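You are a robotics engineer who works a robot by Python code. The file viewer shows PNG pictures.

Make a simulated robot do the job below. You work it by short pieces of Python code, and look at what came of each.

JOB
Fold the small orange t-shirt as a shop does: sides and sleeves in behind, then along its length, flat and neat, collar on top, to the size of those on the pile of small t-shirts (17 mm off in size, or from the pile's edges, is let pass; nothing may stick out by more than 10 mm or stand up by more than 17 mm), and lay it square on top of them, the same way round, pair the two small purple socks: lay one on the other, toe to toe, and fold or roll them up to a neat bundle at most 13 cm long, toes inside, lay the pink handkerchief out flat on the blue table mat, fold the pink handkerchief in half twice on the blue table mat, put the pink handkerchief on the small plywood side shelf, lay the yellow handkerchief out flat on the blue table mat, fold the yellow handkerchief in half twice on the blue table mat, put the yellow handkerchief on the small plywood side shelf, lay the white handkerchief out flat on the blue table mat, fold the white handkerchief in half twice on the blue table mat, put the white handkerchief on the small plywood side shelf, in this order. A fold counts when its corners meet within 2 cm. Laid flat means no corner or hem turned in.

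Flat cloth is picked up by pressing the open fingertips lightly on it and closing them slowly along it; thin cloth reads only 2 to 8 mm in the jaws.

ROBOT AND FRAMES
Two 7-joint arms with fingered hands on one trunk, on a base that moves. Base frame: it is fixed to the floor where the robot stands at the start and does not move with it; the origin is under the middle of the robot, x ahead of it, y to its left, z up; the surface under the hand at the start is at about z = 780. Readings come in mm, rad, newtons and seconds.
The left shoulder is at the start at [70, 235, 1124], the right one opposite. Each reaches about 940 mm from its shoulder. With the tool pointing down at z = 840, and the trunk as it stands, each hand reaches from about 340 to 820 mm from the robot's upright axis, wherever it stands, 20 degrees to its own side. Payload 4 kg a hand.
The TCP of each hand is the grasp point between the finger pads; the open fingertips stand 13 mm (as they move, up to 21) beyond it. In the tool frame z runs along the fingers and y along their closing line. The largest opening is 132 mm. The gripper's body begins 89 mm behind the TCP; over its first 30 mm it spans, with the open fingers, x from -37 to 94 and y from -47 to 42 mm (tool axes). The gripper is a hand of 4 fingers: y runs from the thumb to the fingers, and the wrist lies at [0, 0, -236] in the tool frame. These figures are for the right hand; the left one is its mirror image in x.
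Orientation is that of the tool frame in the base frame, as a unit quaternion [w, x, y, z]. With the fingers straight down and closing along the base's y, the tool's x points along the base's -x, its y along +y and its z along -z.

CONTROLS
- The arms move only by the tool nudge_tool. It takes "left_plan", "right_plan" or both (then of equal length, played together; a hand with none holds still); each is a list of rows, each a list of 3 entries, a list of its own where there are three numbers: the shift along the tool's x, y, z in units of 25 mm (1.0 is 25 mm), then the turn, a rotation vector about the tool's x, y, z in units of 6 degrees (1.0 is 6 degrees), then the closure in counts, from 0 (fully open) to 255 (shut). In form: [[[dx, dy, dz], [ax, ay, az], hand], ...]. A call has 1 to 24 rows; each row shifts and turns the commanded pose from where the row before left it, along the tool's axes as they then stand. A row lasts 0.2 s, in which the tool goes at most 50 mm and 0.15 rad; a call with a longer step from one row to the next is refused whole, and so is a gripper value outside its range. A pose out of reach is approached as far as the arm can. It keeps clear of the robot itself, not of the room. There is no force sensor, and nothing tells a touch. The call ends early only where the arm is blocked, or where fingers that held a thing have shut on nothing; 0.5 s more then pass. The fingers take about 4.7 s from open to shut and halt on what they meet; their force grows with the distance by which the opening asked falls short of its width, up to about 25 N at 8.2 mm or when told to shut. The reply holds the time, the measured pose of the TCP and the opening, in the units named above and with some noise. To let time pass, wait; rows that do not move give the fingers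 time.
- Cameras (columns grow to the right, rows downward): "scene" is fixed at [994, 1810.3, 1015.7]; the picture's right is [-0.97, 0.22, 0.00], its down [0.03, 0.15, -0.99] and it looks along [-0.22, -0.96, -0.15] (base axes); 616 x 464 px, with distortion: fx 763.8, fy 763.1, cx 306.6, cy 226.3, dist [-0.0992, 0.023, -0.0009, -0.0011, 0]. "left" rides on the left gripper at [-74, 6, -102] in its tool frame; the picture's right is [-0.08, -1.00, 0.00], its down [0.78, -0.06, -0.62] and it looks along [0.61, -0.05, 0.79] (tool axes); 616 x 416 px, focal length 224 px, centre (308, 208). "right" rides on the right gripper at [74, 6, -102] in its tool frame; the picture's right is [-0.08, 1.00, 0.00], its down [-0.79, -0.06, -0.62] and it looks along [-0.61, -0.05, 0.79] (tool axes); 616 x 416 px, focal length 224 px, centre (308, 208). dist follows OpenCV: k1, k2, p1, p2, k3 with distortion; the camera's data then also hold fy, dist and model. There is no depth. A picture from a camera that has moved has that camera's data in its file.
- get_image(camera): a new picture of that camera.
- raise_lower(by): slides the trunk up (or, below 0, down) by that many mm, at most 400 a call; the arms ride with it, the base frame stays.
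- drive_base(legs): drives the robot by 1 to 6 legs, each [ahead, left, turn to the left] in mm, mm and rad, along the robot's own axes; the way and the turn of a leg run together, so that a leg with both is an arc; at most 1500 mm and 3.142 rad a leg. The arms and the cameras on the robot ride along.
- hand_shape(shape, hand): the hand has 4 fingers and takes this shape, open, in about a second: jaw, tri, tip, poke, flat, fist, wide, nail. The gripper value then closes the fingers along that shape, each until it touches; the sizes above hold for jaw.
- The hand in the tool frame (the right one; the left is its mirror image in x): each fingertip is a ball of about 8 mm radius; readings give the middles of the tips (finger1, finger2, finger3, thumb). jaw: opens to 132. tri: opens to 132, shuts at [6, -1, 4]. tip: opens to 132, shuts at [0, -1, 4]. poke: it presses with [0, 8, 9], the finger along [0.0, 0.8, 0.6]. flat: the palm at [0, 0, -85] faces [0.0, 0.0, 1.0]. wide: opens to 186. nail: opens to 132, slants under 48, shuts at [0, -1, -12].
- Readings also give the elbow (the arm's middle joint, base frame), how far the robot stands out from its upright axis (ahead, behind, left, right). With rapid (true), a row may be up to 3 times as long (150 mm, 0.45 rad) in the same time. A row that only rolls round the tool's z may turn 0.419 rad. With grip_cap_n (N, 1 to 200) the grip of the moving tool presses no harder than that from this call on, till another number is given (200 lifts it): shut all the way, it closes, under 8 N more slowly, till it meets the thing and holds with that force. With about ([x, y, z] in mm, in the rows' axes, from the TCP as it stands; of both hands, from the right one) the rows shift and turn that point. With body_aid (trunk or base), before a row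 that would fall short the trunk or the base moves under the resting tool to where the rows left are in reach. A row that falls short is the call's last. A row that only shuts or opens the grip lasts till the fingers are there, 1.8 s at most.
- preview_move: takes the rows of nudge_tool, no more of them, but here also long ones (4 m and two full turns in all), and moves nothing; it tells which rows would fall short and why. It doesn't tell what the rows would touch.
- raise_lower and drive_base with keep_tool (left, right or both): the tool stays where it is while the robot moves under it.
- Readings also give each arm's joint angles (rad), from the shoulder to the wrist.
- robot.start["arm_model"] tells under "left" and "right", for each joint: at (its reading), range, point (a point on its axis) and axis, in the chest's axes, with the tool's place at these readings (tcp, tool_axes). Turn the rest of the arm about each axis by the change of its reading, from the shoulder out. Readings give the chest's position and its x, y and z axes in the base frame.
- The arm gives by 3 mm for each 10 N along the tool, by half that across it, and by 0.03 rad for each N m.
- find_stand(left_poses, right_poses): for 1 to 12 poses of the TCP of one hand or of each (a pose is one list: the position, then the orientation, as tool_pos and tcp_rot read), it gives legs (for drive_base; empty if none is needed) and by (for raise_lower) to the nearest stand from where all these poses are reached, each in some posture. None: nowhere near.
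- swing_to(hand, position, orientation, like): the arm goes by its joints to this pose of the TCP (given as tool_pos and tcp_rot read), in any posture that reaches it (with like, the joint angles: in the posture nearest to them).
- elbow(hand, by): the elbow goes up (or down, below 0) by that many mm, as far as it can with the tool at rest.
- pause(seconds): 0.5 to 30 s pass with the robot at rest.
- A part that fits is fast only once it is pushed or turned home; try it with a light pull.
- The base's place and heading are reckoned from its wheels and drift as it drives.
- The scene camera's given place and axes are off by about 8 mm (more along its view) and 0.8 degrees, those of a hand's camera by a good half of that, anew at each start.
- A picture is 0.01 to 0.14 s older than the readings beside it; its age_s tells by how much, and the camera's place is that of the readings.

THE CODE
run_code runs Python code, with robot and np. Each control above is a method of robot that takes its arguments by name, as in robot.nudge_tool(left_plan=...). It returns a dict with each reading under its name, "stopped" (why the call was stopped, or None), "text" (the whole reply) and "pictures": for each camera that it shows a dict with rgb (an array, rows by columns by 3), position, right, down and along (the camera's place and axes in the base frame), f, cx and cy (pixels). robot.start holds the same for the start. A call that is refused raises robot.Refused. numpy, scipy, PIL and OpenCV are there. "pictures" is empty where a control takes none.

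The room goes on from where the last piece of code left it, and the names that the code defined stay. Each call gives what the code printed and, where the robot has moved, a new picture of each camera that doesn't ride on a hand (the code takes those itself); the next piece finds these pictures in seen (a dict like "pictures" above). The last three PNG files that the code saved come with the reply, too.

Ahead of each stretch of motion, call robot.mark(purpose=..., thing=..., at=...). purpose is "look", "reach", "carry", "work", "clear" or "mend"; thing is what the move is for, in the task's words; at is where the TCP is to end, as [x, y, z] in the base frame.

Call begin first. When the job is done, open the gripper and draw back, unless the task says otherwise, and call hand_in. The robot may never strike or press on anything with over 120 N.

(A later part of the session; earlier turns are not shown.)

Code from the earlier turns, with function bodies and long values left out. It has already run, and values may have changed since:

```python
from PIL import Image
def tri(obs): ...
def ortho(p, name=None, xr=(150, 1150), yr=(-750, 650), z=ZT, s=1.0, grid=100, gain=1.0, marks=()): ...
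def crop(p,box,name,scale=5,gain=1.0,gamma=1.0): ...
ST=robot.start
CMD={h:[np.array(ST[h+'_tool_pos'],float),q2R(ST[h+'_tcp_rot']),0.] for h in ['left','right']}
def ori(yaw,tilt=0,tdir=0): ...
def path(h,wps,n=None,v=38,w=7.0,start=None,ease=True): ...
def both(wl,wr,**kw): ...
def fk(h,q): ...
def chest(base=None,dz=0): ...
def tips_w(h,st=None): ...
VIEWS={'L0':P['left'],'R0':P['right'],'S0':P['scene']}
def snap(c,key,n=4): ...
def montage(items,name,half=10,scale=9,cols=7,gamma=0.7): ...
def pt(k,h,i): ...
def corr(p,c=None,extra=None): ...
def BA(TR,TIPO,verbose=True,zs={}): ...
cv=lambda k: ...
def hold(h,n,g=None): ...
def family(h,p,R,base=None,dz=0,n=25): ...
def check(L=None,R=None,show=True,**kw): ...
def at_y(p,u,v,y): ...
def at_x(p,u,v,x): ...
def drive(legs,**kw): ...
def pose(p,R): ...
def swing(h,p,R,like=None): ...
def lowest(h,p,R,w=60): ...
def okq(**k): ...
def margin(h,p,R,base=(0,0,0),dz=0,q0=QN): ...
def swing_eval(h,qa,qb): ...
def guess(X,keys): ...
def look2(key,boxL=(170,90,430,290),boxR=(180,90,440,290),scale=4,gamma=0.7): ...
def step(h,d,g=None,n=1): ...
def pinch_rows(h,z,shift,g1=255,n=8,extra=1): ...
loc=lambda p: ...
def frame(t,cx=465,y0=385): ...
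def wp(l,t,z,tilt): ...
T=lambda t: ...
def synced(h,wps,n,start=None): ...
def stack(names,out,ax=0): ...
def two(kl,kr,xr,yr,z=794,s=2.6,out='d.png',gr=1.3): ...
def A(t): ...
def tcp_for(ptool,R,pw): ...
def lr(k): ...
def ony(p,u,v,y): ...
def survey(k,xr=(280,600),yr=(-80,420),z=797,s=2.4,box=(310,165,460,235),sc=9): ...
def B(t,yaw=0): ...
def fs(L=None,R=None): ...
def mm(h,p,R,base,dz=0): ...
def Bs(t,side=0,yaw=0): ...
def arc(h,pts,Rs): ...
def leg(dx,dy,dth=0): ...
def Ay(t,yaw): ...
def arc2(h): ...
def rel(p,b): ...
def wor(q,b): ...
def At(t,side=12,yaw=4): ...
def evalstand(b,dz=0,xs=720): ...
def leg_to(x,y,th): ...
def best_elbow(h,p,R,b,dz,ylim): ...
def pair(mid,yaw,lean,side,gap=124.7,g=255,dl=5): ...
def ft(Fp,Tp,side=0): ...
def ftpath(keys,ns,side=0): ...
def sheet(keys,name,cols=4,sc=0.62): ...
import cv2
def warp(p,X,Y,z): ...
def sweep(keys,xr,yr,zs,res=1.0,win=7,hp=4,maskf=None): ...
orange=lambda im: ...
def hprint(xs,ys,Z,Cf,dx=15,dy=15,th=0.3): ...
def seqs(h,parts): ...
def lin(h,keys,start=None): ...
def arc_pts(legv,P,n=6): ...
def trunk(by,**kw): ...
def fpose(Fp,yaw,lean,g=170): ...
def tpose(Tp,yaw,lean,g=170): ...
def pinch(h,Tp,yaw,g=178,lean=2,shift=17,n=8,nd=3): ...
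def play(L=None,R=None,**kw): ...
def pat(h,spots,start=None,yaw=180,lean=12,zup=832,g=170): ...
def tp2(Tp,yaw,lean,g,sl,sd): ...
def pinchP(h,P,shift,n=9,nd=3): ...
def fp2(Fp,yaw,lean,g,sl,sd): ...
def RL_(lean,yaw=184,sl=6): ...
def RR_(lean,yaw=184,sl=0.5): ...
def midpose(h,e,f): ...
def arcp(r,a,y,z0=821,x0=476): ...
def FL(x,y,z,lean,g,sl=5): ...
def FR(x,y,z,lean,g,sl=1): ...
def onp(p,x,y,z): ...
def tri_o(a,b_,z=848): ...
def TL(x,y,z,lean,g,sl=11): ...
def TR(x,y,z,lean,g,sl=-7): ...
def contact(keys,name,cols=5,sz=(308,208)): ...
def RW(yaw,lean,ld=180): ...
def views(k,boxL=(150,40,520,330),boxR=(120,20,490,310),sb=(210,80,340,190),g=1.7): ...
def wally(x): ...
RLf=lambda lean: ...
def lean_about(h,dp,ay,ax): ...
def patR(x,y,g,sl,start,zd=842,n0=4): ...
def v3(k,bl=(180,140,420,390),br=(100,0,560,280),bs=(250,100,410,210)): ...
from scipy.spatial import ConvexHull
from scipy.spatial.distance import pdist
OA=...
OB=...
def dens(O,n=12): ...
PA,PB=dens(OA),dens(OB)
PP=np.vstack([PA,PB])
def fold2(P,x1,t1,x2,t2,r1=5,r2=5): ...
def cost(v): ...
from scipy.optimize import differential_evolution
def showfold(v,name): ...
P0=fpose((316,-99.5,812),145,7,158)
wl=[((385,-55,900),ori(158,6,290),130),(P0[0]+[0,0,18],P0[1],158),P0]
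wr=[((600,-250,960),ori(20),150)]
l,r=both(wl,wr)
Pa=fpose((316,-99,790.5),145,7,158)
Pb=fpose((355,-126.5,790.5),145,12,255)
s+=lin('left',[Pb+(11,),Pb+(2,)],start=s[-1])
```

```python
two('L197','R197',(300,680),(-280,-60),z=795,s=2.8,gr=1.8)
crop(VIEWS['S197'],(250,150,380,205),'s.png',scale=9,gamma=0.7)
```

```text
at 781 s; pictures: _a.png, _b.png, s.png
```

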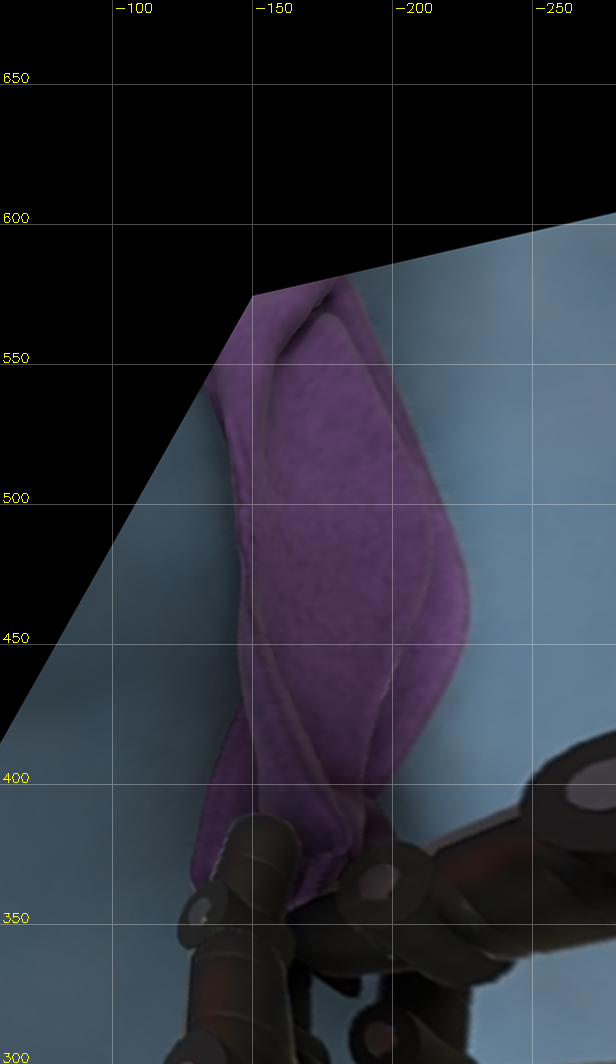

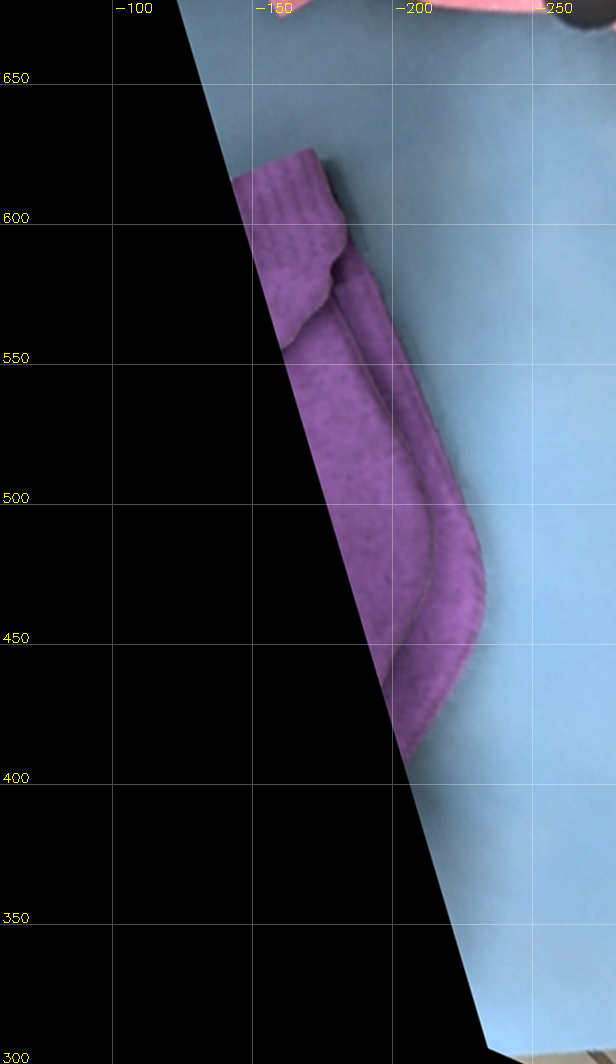

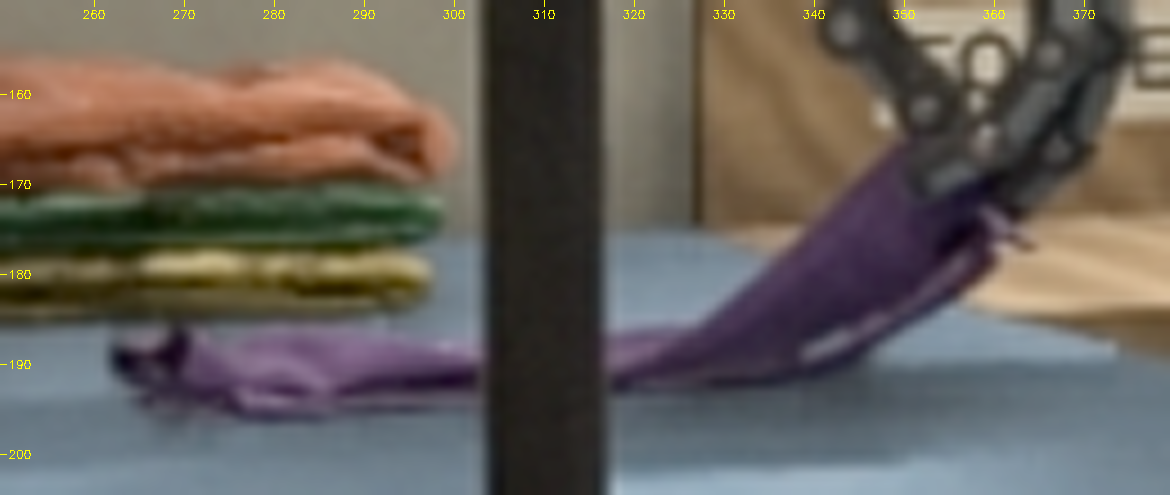

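```python
b=ST['robot x, y, heading']
W=[((405,-153,878),ori(150,8,150),255),((450,-173,872),ori(156,20,156),255),((476,-185,845),ori(160,25,160),255)]
print([mm('left',np.array(p,float),R,b) for p,R,g in W])
robot.mark(purpose='work',thing='fold the two small purple socks',at=[476,-185,845])
play(L=path('left',W,n=11))
snap('left','L198',n=8); snap('right','R198',n=8); snap('scene','S198',n=10)
crop(VIEWS['L198'],(130,20,540,300),'l.png',scale=3,gain=1.8,gamma=0.8)
crop(VIEWS['R198'],(0,0,400,200),'r.png',scale=3,gain=2,gamma=0.8)
crop(VIEWS['S198'],(250,130,380,205),'s.png',scale=9,gamma=0.7)
```

```text
[0.35, 0.21, 0.02]
left hand would fall short: row 9, 10, 11 (row 9: the arm would meet the other arm; short by 10.0 mm and 0.035 rad; the last pose is in reach with the trunk moved by -450.0 mm; with body_aid the robot looks for a place from which the rows are in reach)
Traceback (most recent call last):
  File "code342", line 5, in <module>
    play(L=path('left',W,n=11))
    ~~~~^^^^^^^^^^^^^^^^^^^^^^^
  File "code184", line 12, in play
    return _play0(L=O.get('left'),R=O.get('right'),**kw)
  File "code12", line 16, in play
    raise RuntimeError('not run: preview fails at chunk %d'%i)
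RuntimeError: not run: preview fails at chunk 0
at 781 s; pictures: scene
```

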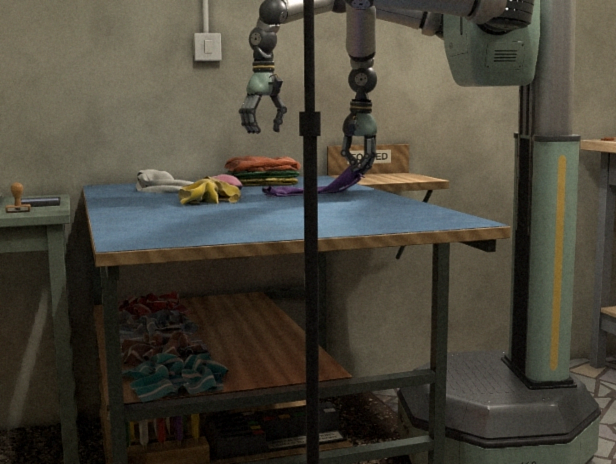

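```python
W=[((405,-153,878),ori(150,6,150),255),((450,-173,872),ori(156,15,150),255),((476,-185,845),ori(160,20,150),255)]
print([mm('left',np.array(p,float),R,b) for p,R,g in W])
robot.mark(purpose='work',thing='fold the two small purple socks',at=[476,-185,845])
l=path('left',W,n=11); r=path('right',[((585,-390,1000),ori(20),150)],n=7)
play(L=l,R=r)
snap('left','L198',n=8); snap('right','R198',n=8); snap('scene','S198',n=10)
crop(VIEWS['L198'],(130,20,540,300),'l.png',scale=3,gain=1.8,gamma=0.8)
crop(VIEWS['S198'],(250,130,380,205),'s.png',scale=9,gamma=0.7)
```

```text
[0.35, 0.26, 0.07]
left pos [ 476.2 -186.2  844.8] err [ 0.2 -1.2 -0.2] rot err deg [-0.  -0.  -0.1] w 0.0 g 255 
   q [1.621, -0.361, -2.314, 0.805, -1.292, 0.792, -0.634] elbow [372.0, -32.9, 1247.9] 
   tips [[-22.9, -8.1, -1.1], [-0.2, 16.0, 8.2], [22.4, -6.7, -0.3], [-0.5, 4.4, -2.9]]
right pos [ 585.6 -390.4 1000.3] err [ 0.6 -0.4  0.3] rot err deg [0.1 0.1 0.1] w 53.9 g 150 
   q [1.958, 0.405, -2.159, 1.206, -1.285, 0.482, 1.826] elbow [294.9, -466.0, 1362.0] 
   tips [[23.3, 35.0, 5.2], [-0.5, 35.1, 5.4], [-22.5, 34.9, 4.8], [-0.8, -35.9, 2.4]]
t 784.8 base [-22.7, -58.3, -0.157] chest [-13.8, -55.7, 1255.4] stopped None
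at 785 s; pictures: scene, l.png, s.png
```

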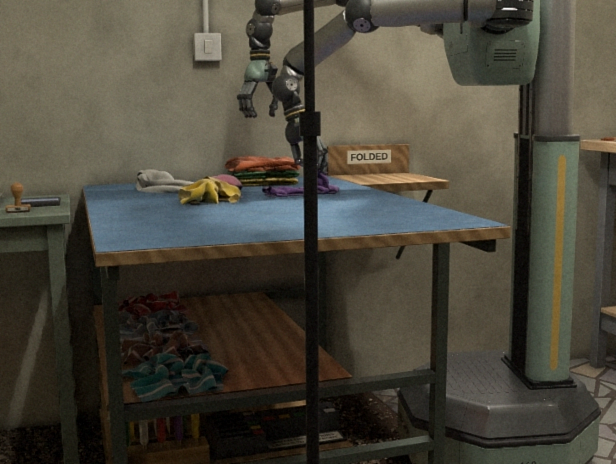

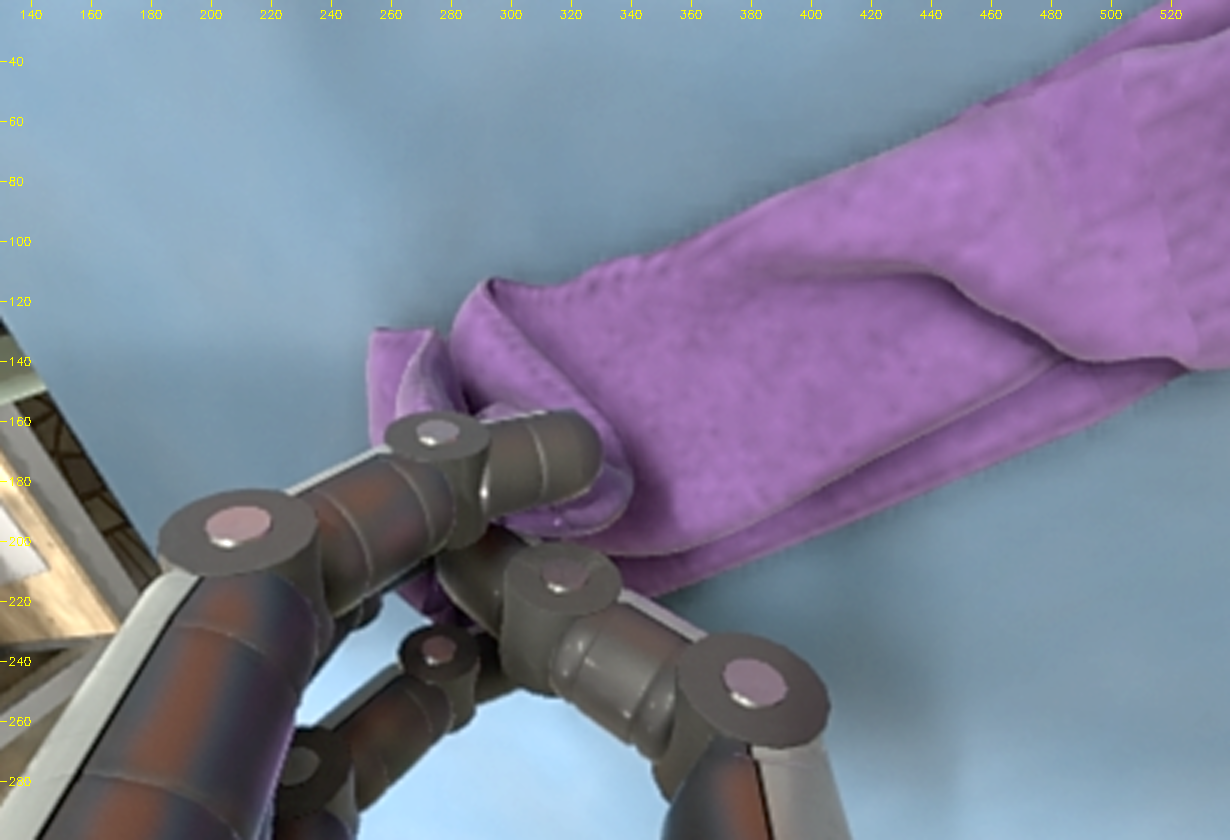

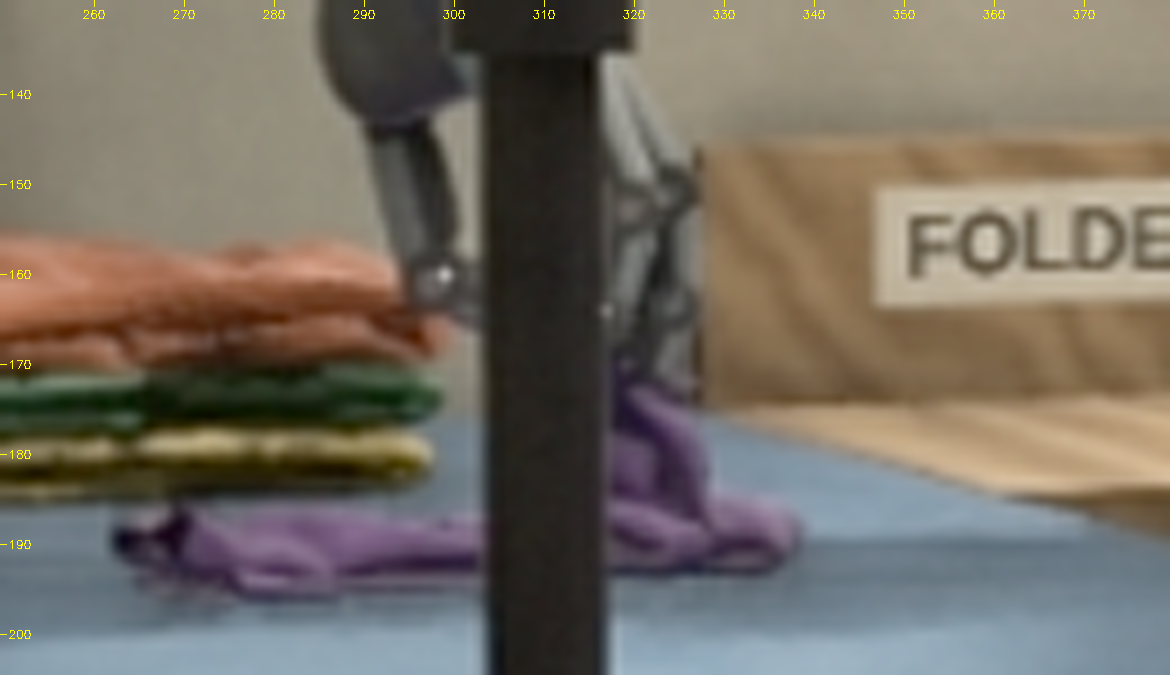

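```python
robot.mark(purpose='work',thing='fold the two small purple socks',at=[484,-186,820])
s=path('left',[((484,-186,820),ori(162,8,150),255)],n=4)
play(L=s)
snap('left','L199',n=8); snap('scene','S199',n=10)
crop(VIEWS['L199'],(130,20,540,300),'l.png',scale=3,gain=1.8,gamma=0.8)
crop(VIEWS['S199'],(250,130,380,205),'s.png',scale=9,gamma=0.7)
print(tips_w('left'))
```

```text
left pos [ 483.8 -186.3  819.5] err [-0.2 -0.3 -0.5] rot err deg [-0.1  0.  -0.1] w 0.0 g 255 
   q [1.632, -0.143, -2.101, 1.162, -1.175, 0.368, -0.396] elbow [405.9, 31.0, 1248.1] 
   tips [[-22.9, -8.1, -1.1], [-0.2, 16.0, 8.2], [22.4, -6.7, -0.3], [-0.5, 4.4, -2.9]]
t 786.6 base [-22.7, -58.3, -0.157] chest [-13.5, -55.8, 1245.6] stopped None
[[ 498.7 -167.1  820.1]
 [ 467.8 -180.7  813.6]
 [ 483.2 -209.6  818.3]
 [ 480.2 -184.7  823. ]]
at 787 s; pictures: scene, l.png, s.png
```

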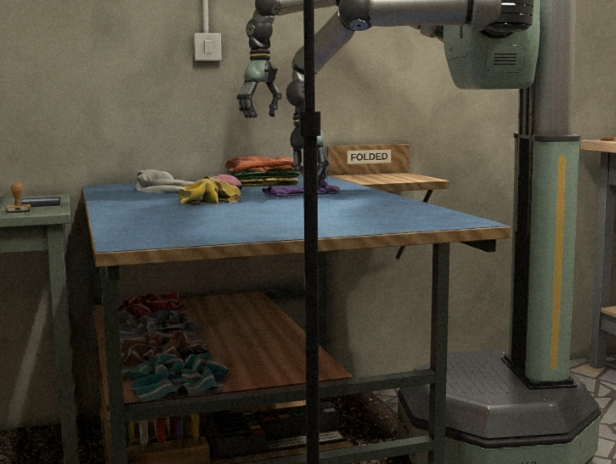

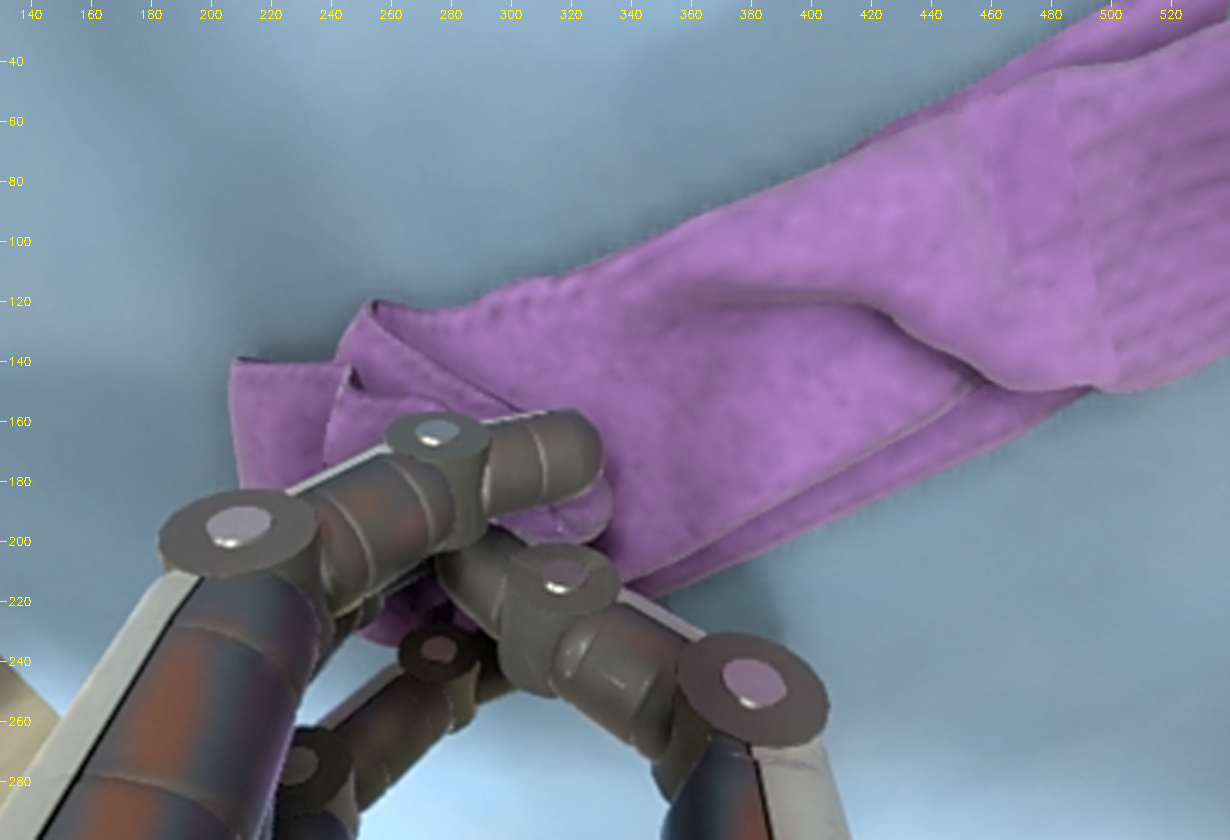

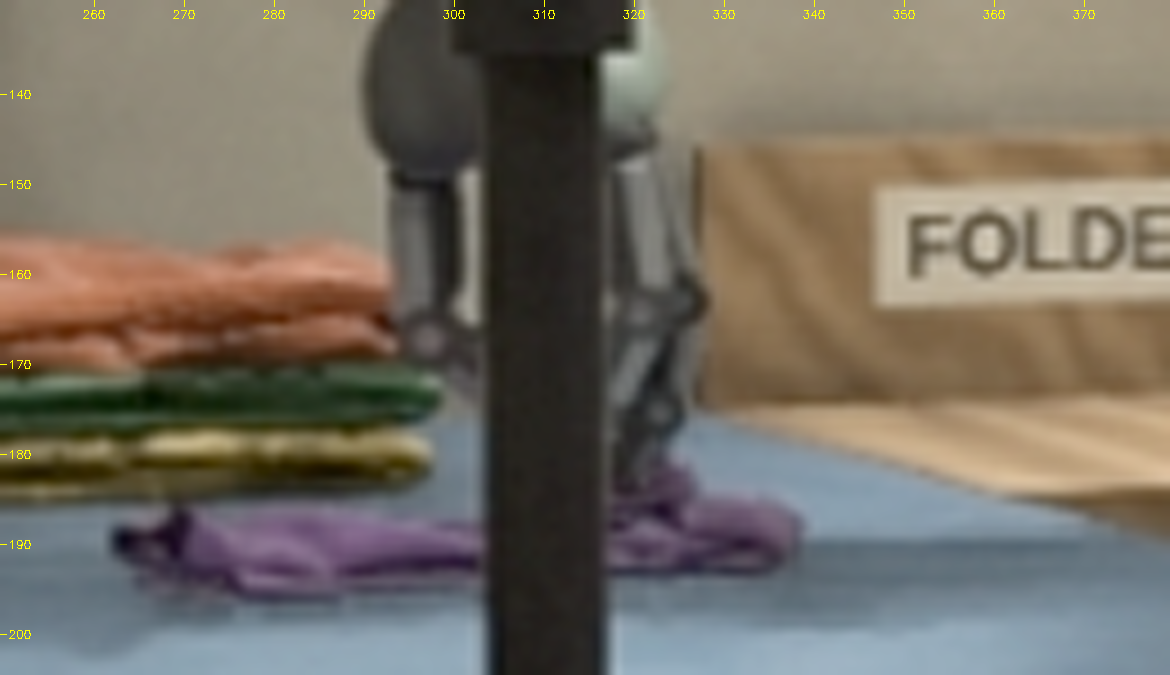

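```python
print(CMD['left'][0],CMD['left'][2])
robot.mark(purpose='clear',thing='toes of the two small purple socks',at=[470,-90,930])
u=-np.array([np.cos(np.radians(162)),np.sin(np.radians(162)),0]); P=CMD['left'][0].copy()
s=lin('left',[(P+u*6+[0,0,0],ori(162,5,150),220,4),(P+u*18+[0,0,2],ori(162,2,150),180,4)])
s+=path('left',[(P+u*18+[0,0,40],ori(164),180),((470,-130,930),ori(176,4,270),130)],n=6,start=s[-1])
play(L=s)
snap('left','L200',n=10); snap('scene','S200',n=10)
crop(VIEWS['L200'],(180,40,500,260),'l.png',scale=4,gain=1.8,gamma=0.8)
ortho(cv('L200'),'a.png',z=800,xr=(380,660),yr=(-280,-80),s=4,grid=20,gain=1.6)
crop(VIEWS['S200'],(250,150,380,205),'s.png',scale=9,gamma=0.7)
```

```text
[ 484. -186.  820.] 255
left pos [ 471.  -130.8  929.8] err [ 1.  -0.8 -0.2] rot err deg [0.  0.1 0. ] w 63.7 g 130 
   q [1.81, 0.237, -1.885, 1.738, -1.215, 0.173, 0.024] elbow [423.0, 158.0, 1317.8] 
   tips [[-23.6, 40.0, 5.8], [0.1, 40.6, 5.3], [23.0, 40.7, 4.6], [-1.4, -41.7, 4.6]]
t 790.5 base [-22.7, -58.3, -0.157] chest [-13.7, -55.5, 1248.4] stopped None
at 791 s; pictures: scene, l.png, a.png, s.png
```

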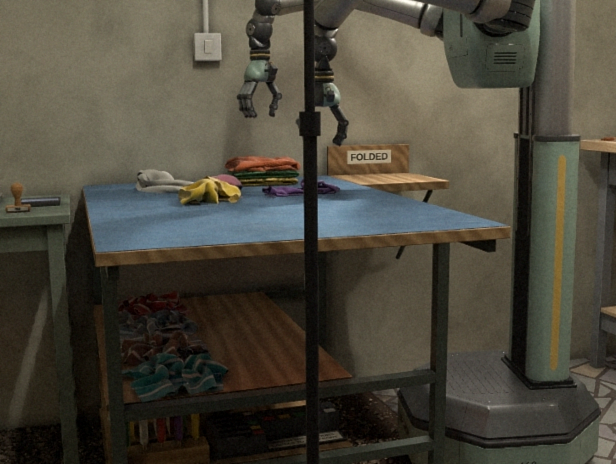

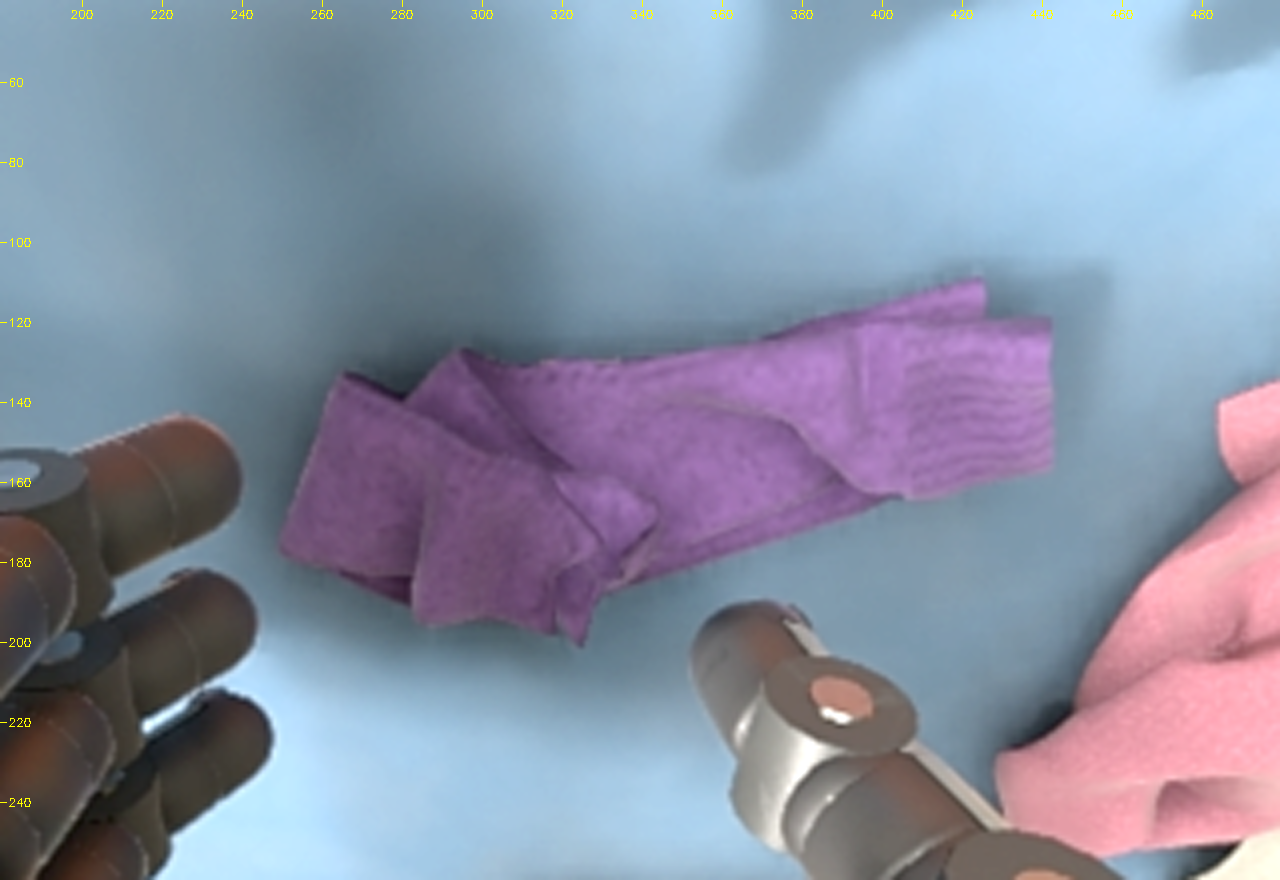

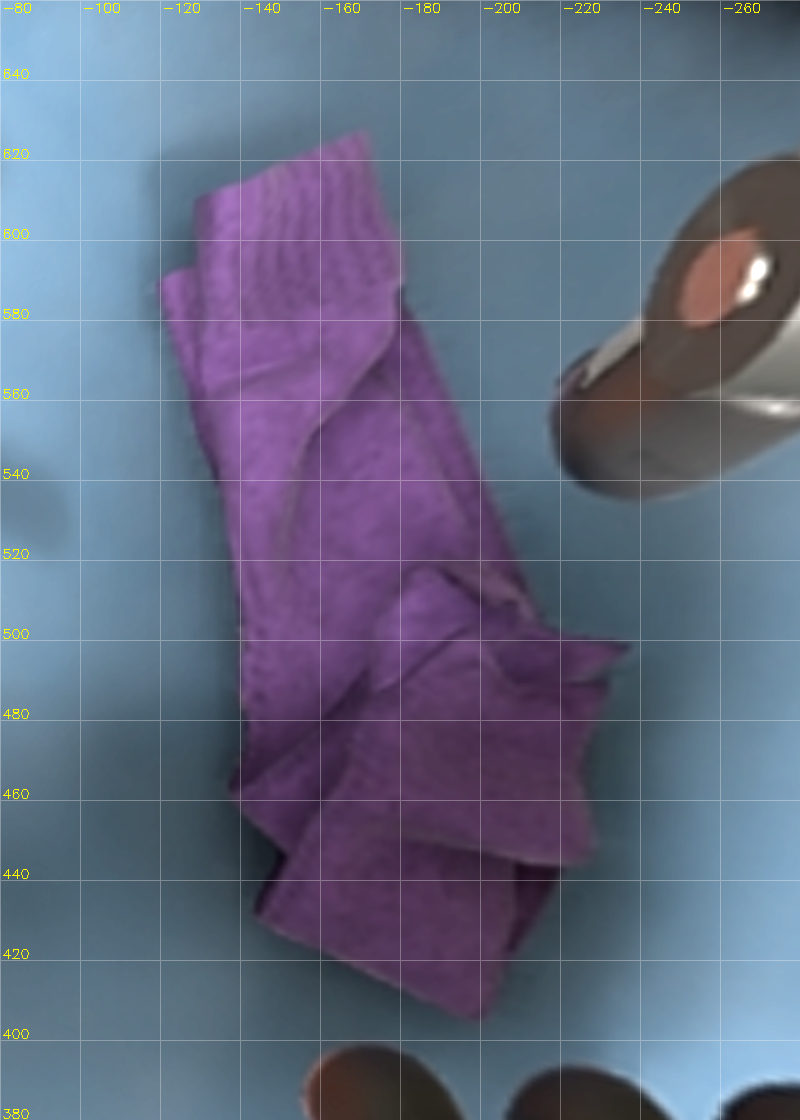

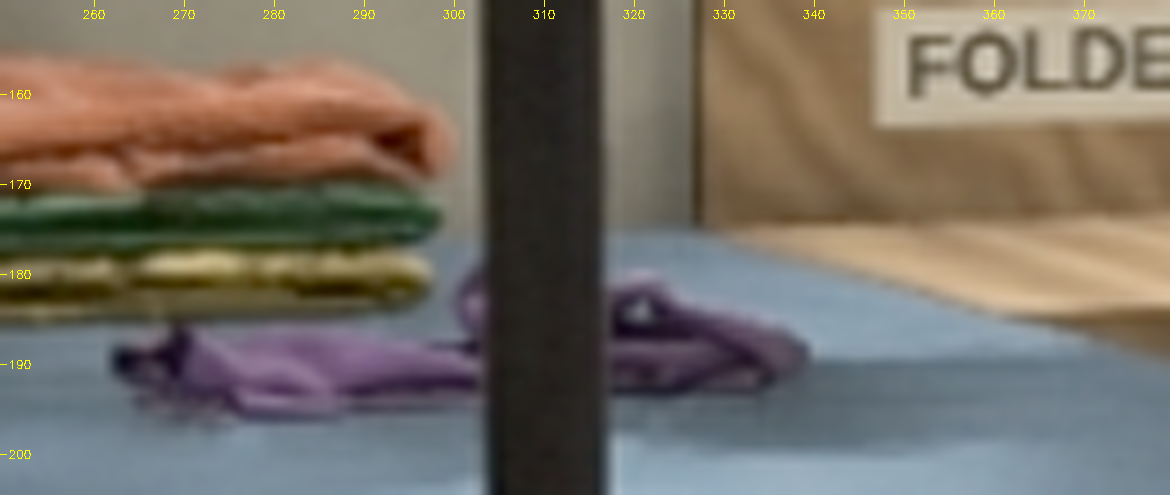

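```python
b=ST['robot x, y, heading']
print([mm('left',np.array(p,float),R,b) for p,R in [((540,-170,880),ori(192,5,190)),((586,-155,828),ori(208,6,208))]])
robot.mark(purpose='reach',thing='folded end of the two small purple socks',at=[450,-185,802])
Pa=fpose((401,-168,790.5),162,13,155); Pb=fpose((441,-181,790.5),162,26,255)
s=path('left',[(Pa[0]+[0,8,55],Pa[1],155),(Pa[0]+[0,0,16],Pa[1],155),Pa],n=8)
play(L=s)
print(tips_w('left'))
snap('left','L201',n=8); snap('scene','S201',n=10)
crop(VIEWS['L201'],(150,40,540,280),'l.png',scale=3.2,gain=1.8,gamma=0.8)
crop(VIEWS['S201'],(250,150,380,205),'s.png',scale=9,gamma=0.7)
```

```text
[0.35, 0.35]
left pos [ 431.6 -178.6  803.9] err [-0.  -0.7  0.8] rot err deg [-0.2 -0.1 -0.1] w 51.8 g 155 
   q [1.62, -0.002, -2.068, 1.728, -1.073, -0.26, -0.014] elbow [420.8, 77.1, 1247.9] 
   tips [[-22.6, 33.0, 5.1], [0.1, 32.4, 4.8], [23.5, 34.2, 4.7], [-0.1, -34.5, 3.2]]
t 792.5 base [-22.7, -58.3, -0.157] chest [-14.2, -55.4, 1247.9] stopped None
[[ 409.2 -147.5  791.4]
 [ 402.6 -169.2  791.9]
 [ 393.6 -190.9  791.6]
 [ 464.3 -189.2  808.6]]
at 793 s; pictures: scene, l.png, s.png
```

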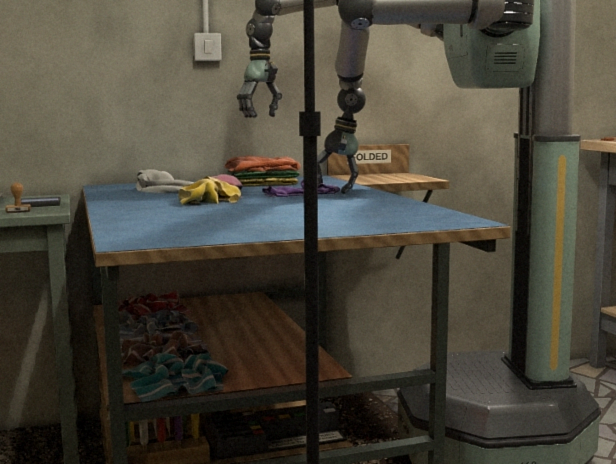

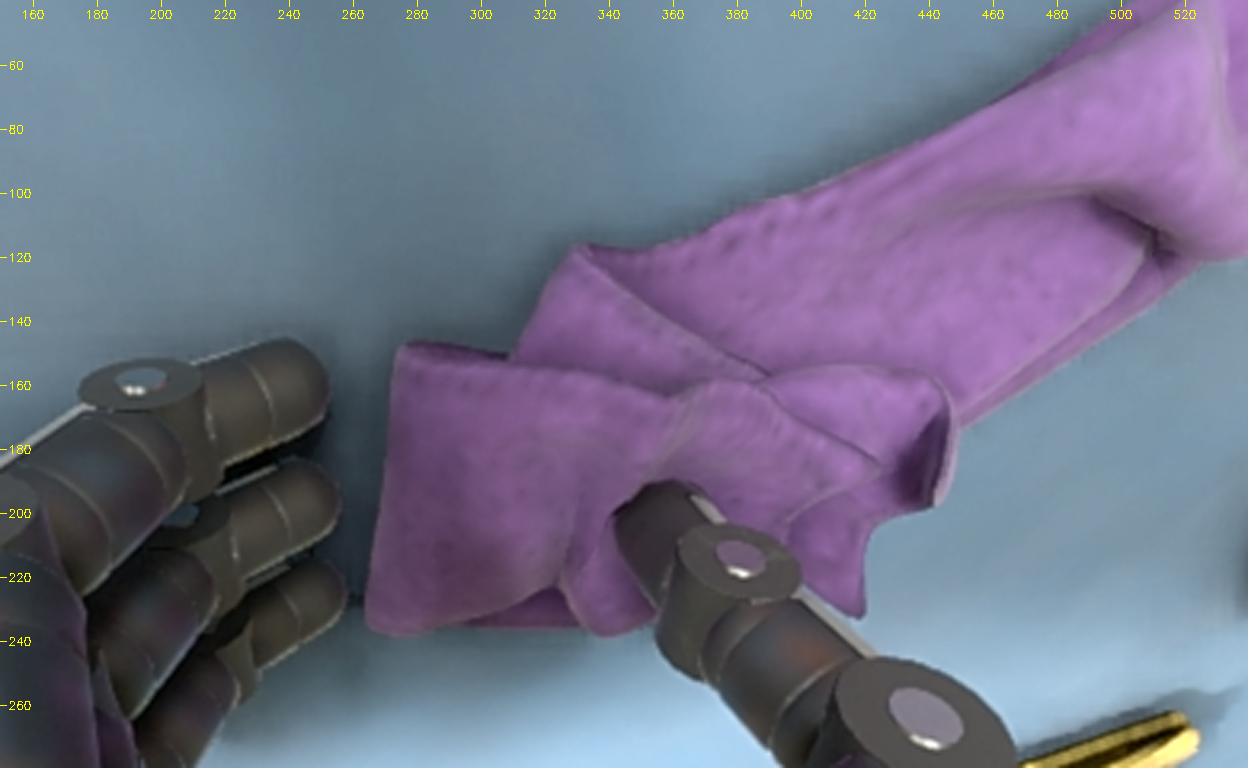

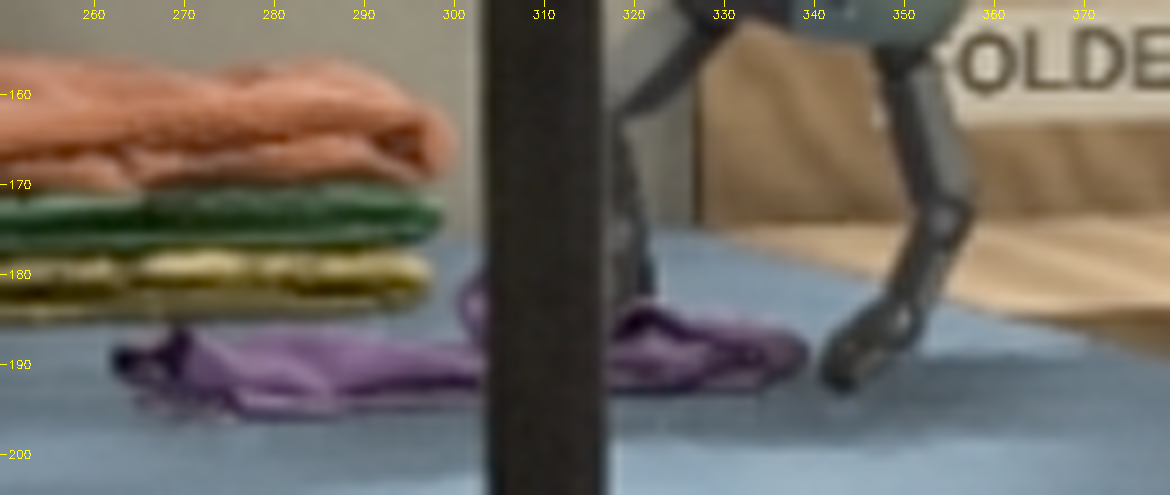

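```python
robot.mark(purpose='reach',thing='folded end of the two small purple socks',at=[455,-186,800])
Pm=fpose((409,-170.5,790.5),162,9,172); Pb=fpose((447,-183,790.5),162,24,255)
play(L=lin('left',[Pm+(3,),Pb+(10,),Pb+(2,)]))
print(tips_w('left'))
robot.mark(purpose='work',thing='fold the two small purple socks',at=[466,-185,845])
play(L=lin('left',[((466,-185,845),ori(168,14,345),255,4)]))
snap('left','L202',n=8); snap('scene','S202',n=10)
crop(VIEWS['L202'],(150,40,540,280),'l.png',scale=3.2,gain=1.8,gamma=0.8)
crop(VIEWS['S202'],(250,140,380,205),'s.png',scale=9,gamma=0.7)
```

```text
left pos [ 449.9 -185.1  801.6] err [-2.4 -0.4  3.2] rot err deg [ 0.1  0.3 -0.3] w 7.7 g 255.0 
   q [1.607, -0.024, -2.114, 1.766, -1.052, -0.482, 0.04] elbow [419.0, 69.8, 1243.0] 
   tips [[-24.0, 3.2, 1.8], [0.7, 15.7, 5.6], [22.9, 2.6, 1.1], [0.3, -2.4, -2.0]]
t 796.2 base [-22.7, -58.3, -0.157] chest [-15.6, -55.5, 1248.1] stopped None
[[ 455.3 -161.6  798.7]
 [ 438.2 -182.   790.2]
 [ 440.9 -206.2  799.5]
 [ 451.1 -185.8  804.4]]
left pos [ 466.2 -186.1  845. ] err [ 0.2 -1.1  0. ] rot err deg [-0.1  0.  -0.1] w 3.1 g 255.0 
   q [1.672, 0.019, -1.993, 1.679, -1.141, -0.195, 0.031] elbow [421.1, 83.0, 1268.2] 
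   tips [[-22.8, 0.3, 0.6], [-0.4, 16.2, 7.2], [23.5, 1.8, 1.6], [0.3, -1.1, -1.0]]
t 797.6 base [-22.7, -58.3, -0.157] chest [-13.8, -55.6, 1247.9] stopped None
at 798 s; pictures: scene, l.png, s.png
```

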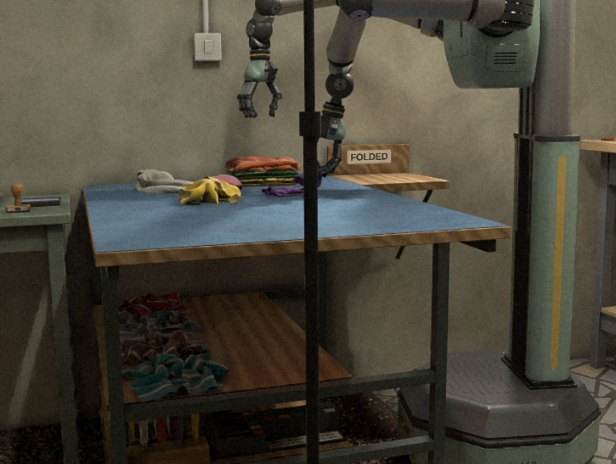

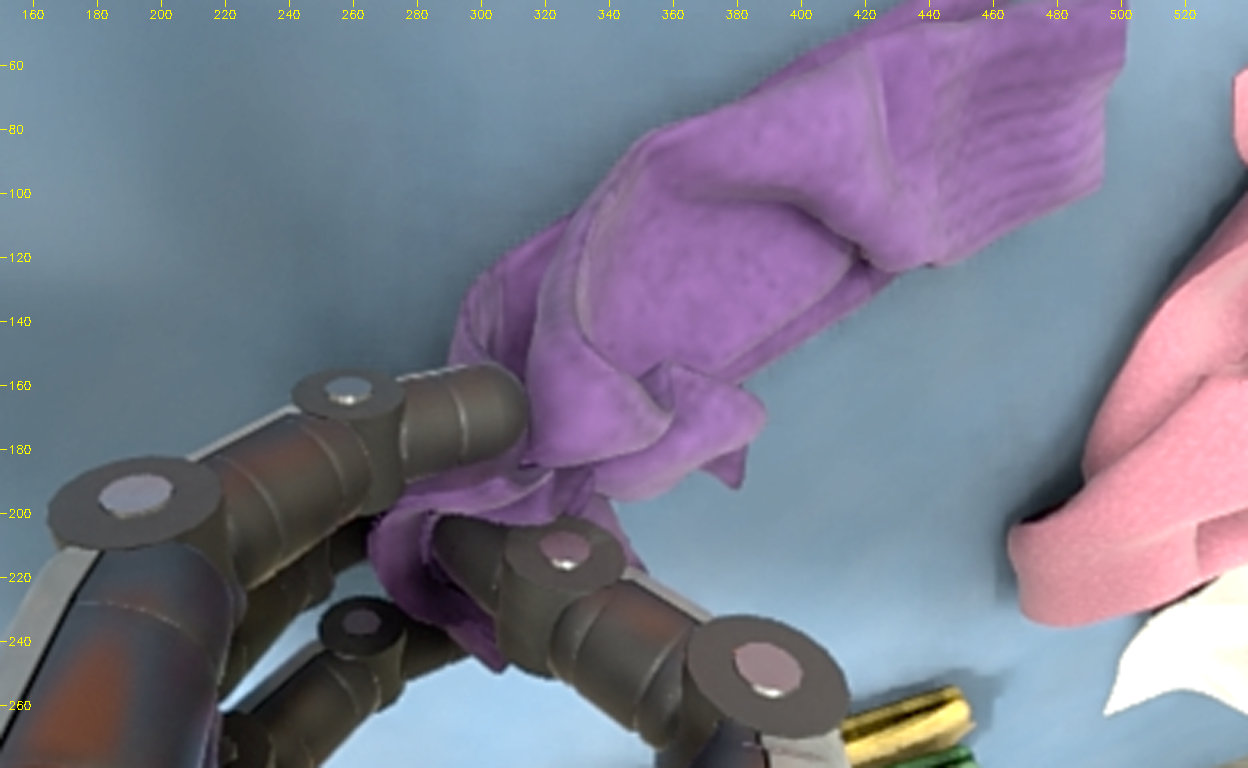

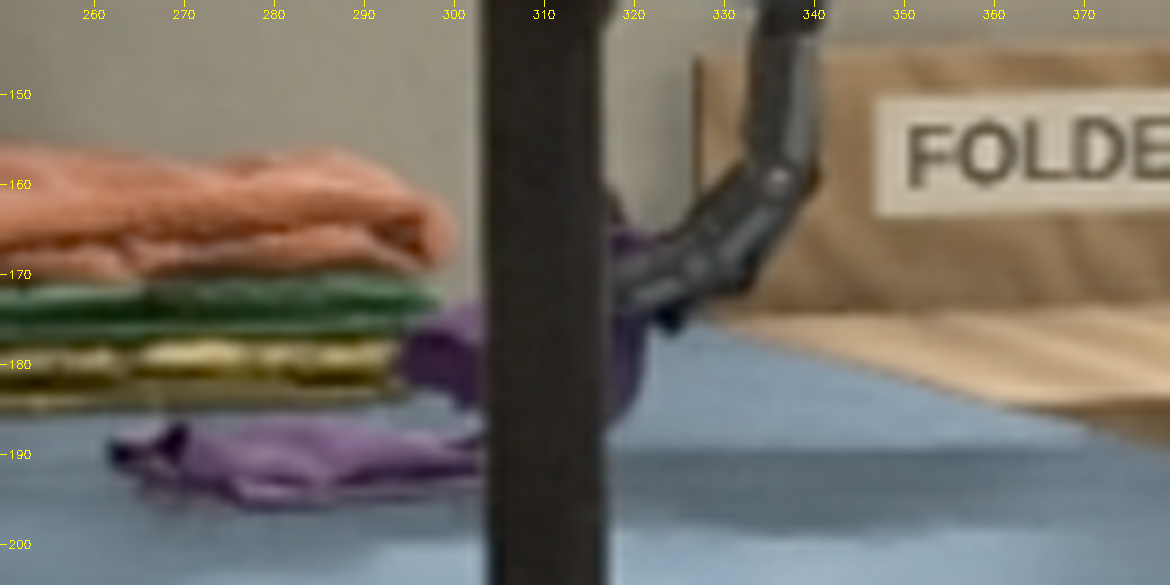

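```python
robot.mark(purpose='work',thing='fold the two small purple socks',at=[520,-176,880])
play(L=path('left',[((485,-183,876),ori(178,4,178),255),((520,-176,880),ori(190,16,190),255)],n=8))
snap('left','L203',n=8); snap('scene','S203',n=10)
crop(VIEWS['L203'],(150,40,540,280),'l.png',scale=3.2,gain=1.8,gamma=0.8)
crop(VIEWS['S203'],(250,130,380,205),'s.png',scale=9,gamma=0.7)
```

```text
left pos [ 520.9 -177.6  879.9] err [ 0.9 -1.6 -0.1] rot err deg [-0.3 -0.3 -0.2] w 1.4 g 255 
   q [1.665, -0.075, -2.033, 0.991, -1.26, 0.593, -0.152] elbow [413.1, 52.1, 1265.0] 
   tips [[-24.0, 0.2, 0.6], [0.1, 16.9, 6.4], [22.6, -1.5, 0.9], [0.0, 0.1, -0.2]]
t 800.2 base [-22.7, -58.3, -0.157] chest [-13.4, -55.4, 1249.0] stopped None
at 801 s; pictures: scene, l.png, s.png
```

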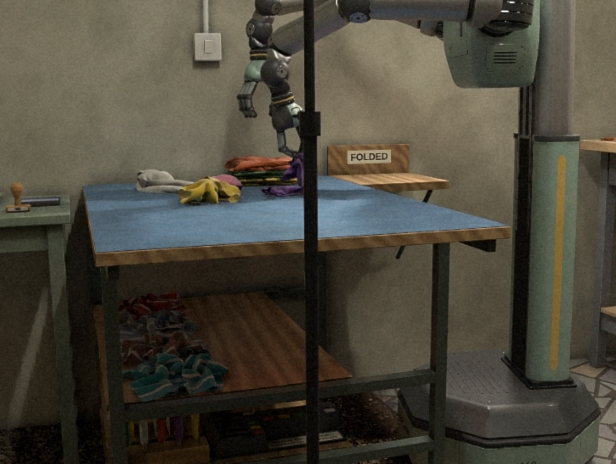

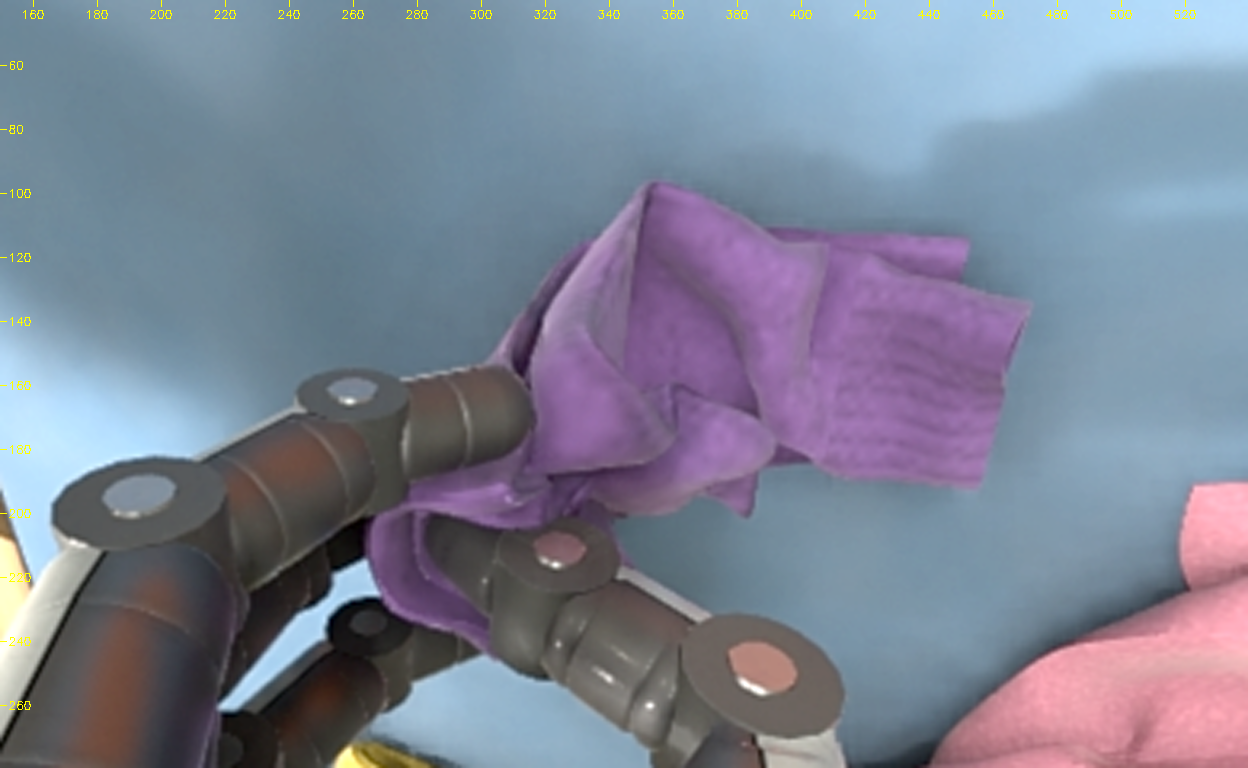

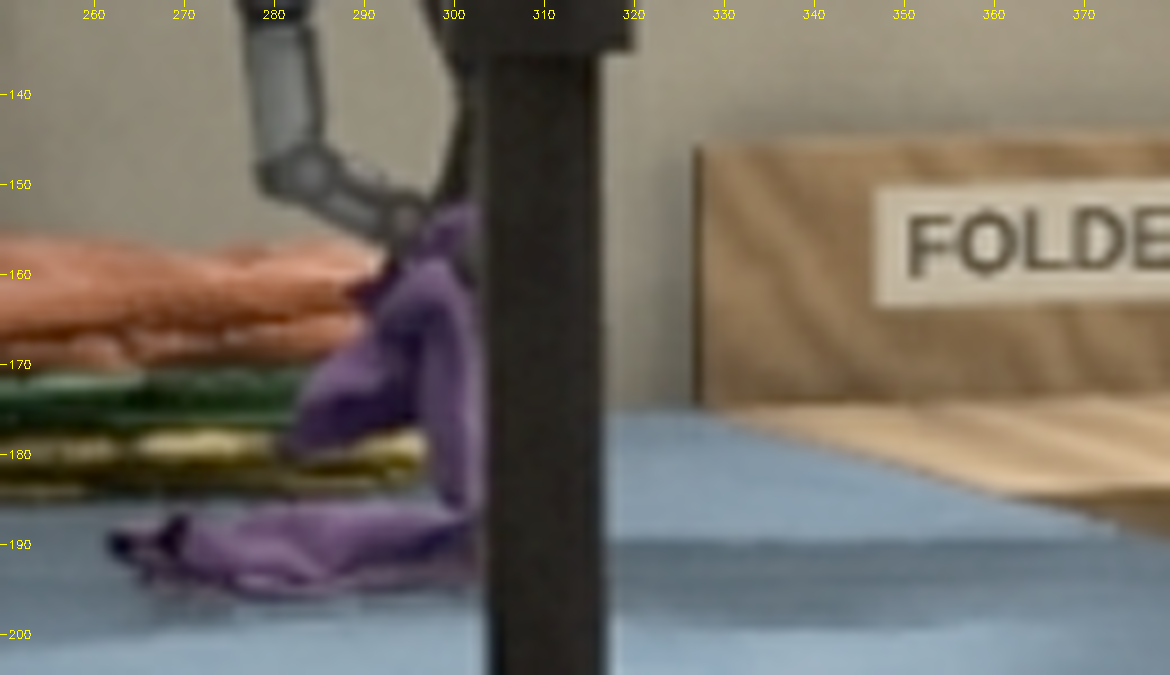

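```python
L_,S_=cv('L203'),cv('S203')
for l,s in [((384,200),(282,180.5)),((391,178),(284,177)),((354,97),(301,188)),((360,178),(296,165))]: print(tri([(L_,)+l,(S_,)+s]))
b=ST['robot x, y, heading']
for dz in (0,-80): print([mm('left',np.array(p,float),R,b,dz) for p,R in [((535,-170,864),ori(203,30,210)),((570,-158,860),ori(208,32,215)),((590,-152,835),ori(210,20,215)),((592,-152,825),ori(210,10,215))]])
```

```text
(array([ 574. , -188.1,  820.7]), [array([-2.6, -2.4]), array([-0.9, -0.4])])
(array([ 570.6, -164.8,  831.1]), [array([0.2, 0.2]), array([0.1, 0. ])])
(array([ 529.5, -130.8,  803.7]), [array([3.7, 2.5]), array([ 1.2, -0. ])])
(array([ 543.9, -154.1,  863.9]), [array([-5.5, -4.4]), array([-1.4, -0.3])])
[0.35, 0.31, 0.33, 0.36]
[0.35, 0.35, 0.35, 0.35]
at 801 s; pictures: none, as the robot has not moved
```

```python
robot.mark(purpose='work',thing='fold the two small purple socks',at=[592,-153,845])
play(L=path('left',[((530,-171,872),ori(203,32,208),255),((566,-160,864),ori(207,33,212),255),((592,-153,845),ori(209,27,214),255)],n=10))
snap('left','L204',n=8); snap('scene','S204',n=10)
crop(VIEWS['L204'],(150,40,540,280),'l.png',scale=3.2,gain=1.8,gamma=0.8)
crop(VIEWS['S204'],(230,130,340,205),'s.png',scale=10,gamma=0.7)
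```

```text
left pos [ 592.2 -154.7  844.4] err [ 0.2 -1.7 -0.6] rot err deg [ 0.1  0.4 -0.1] w 0.0 g 255 
   q [1.543, -0.155, -2.447, 0.527, -0.906, 1.168, 0.089] elbow [405.0, 32.9, 1212.1] 
   tips [[-23.2, -2.2, 1.3], [0.2, 17.0, 8.4], [23.6, -1.6, 0.9], [-0.1, 0.1, -1.7]]
t 803.0 base [-22.7, -58.3, -0.157] chest [-13.3, -55.7, 1248.0] stopped None
at 803 s; pictures: scene, l.png, s.png
```

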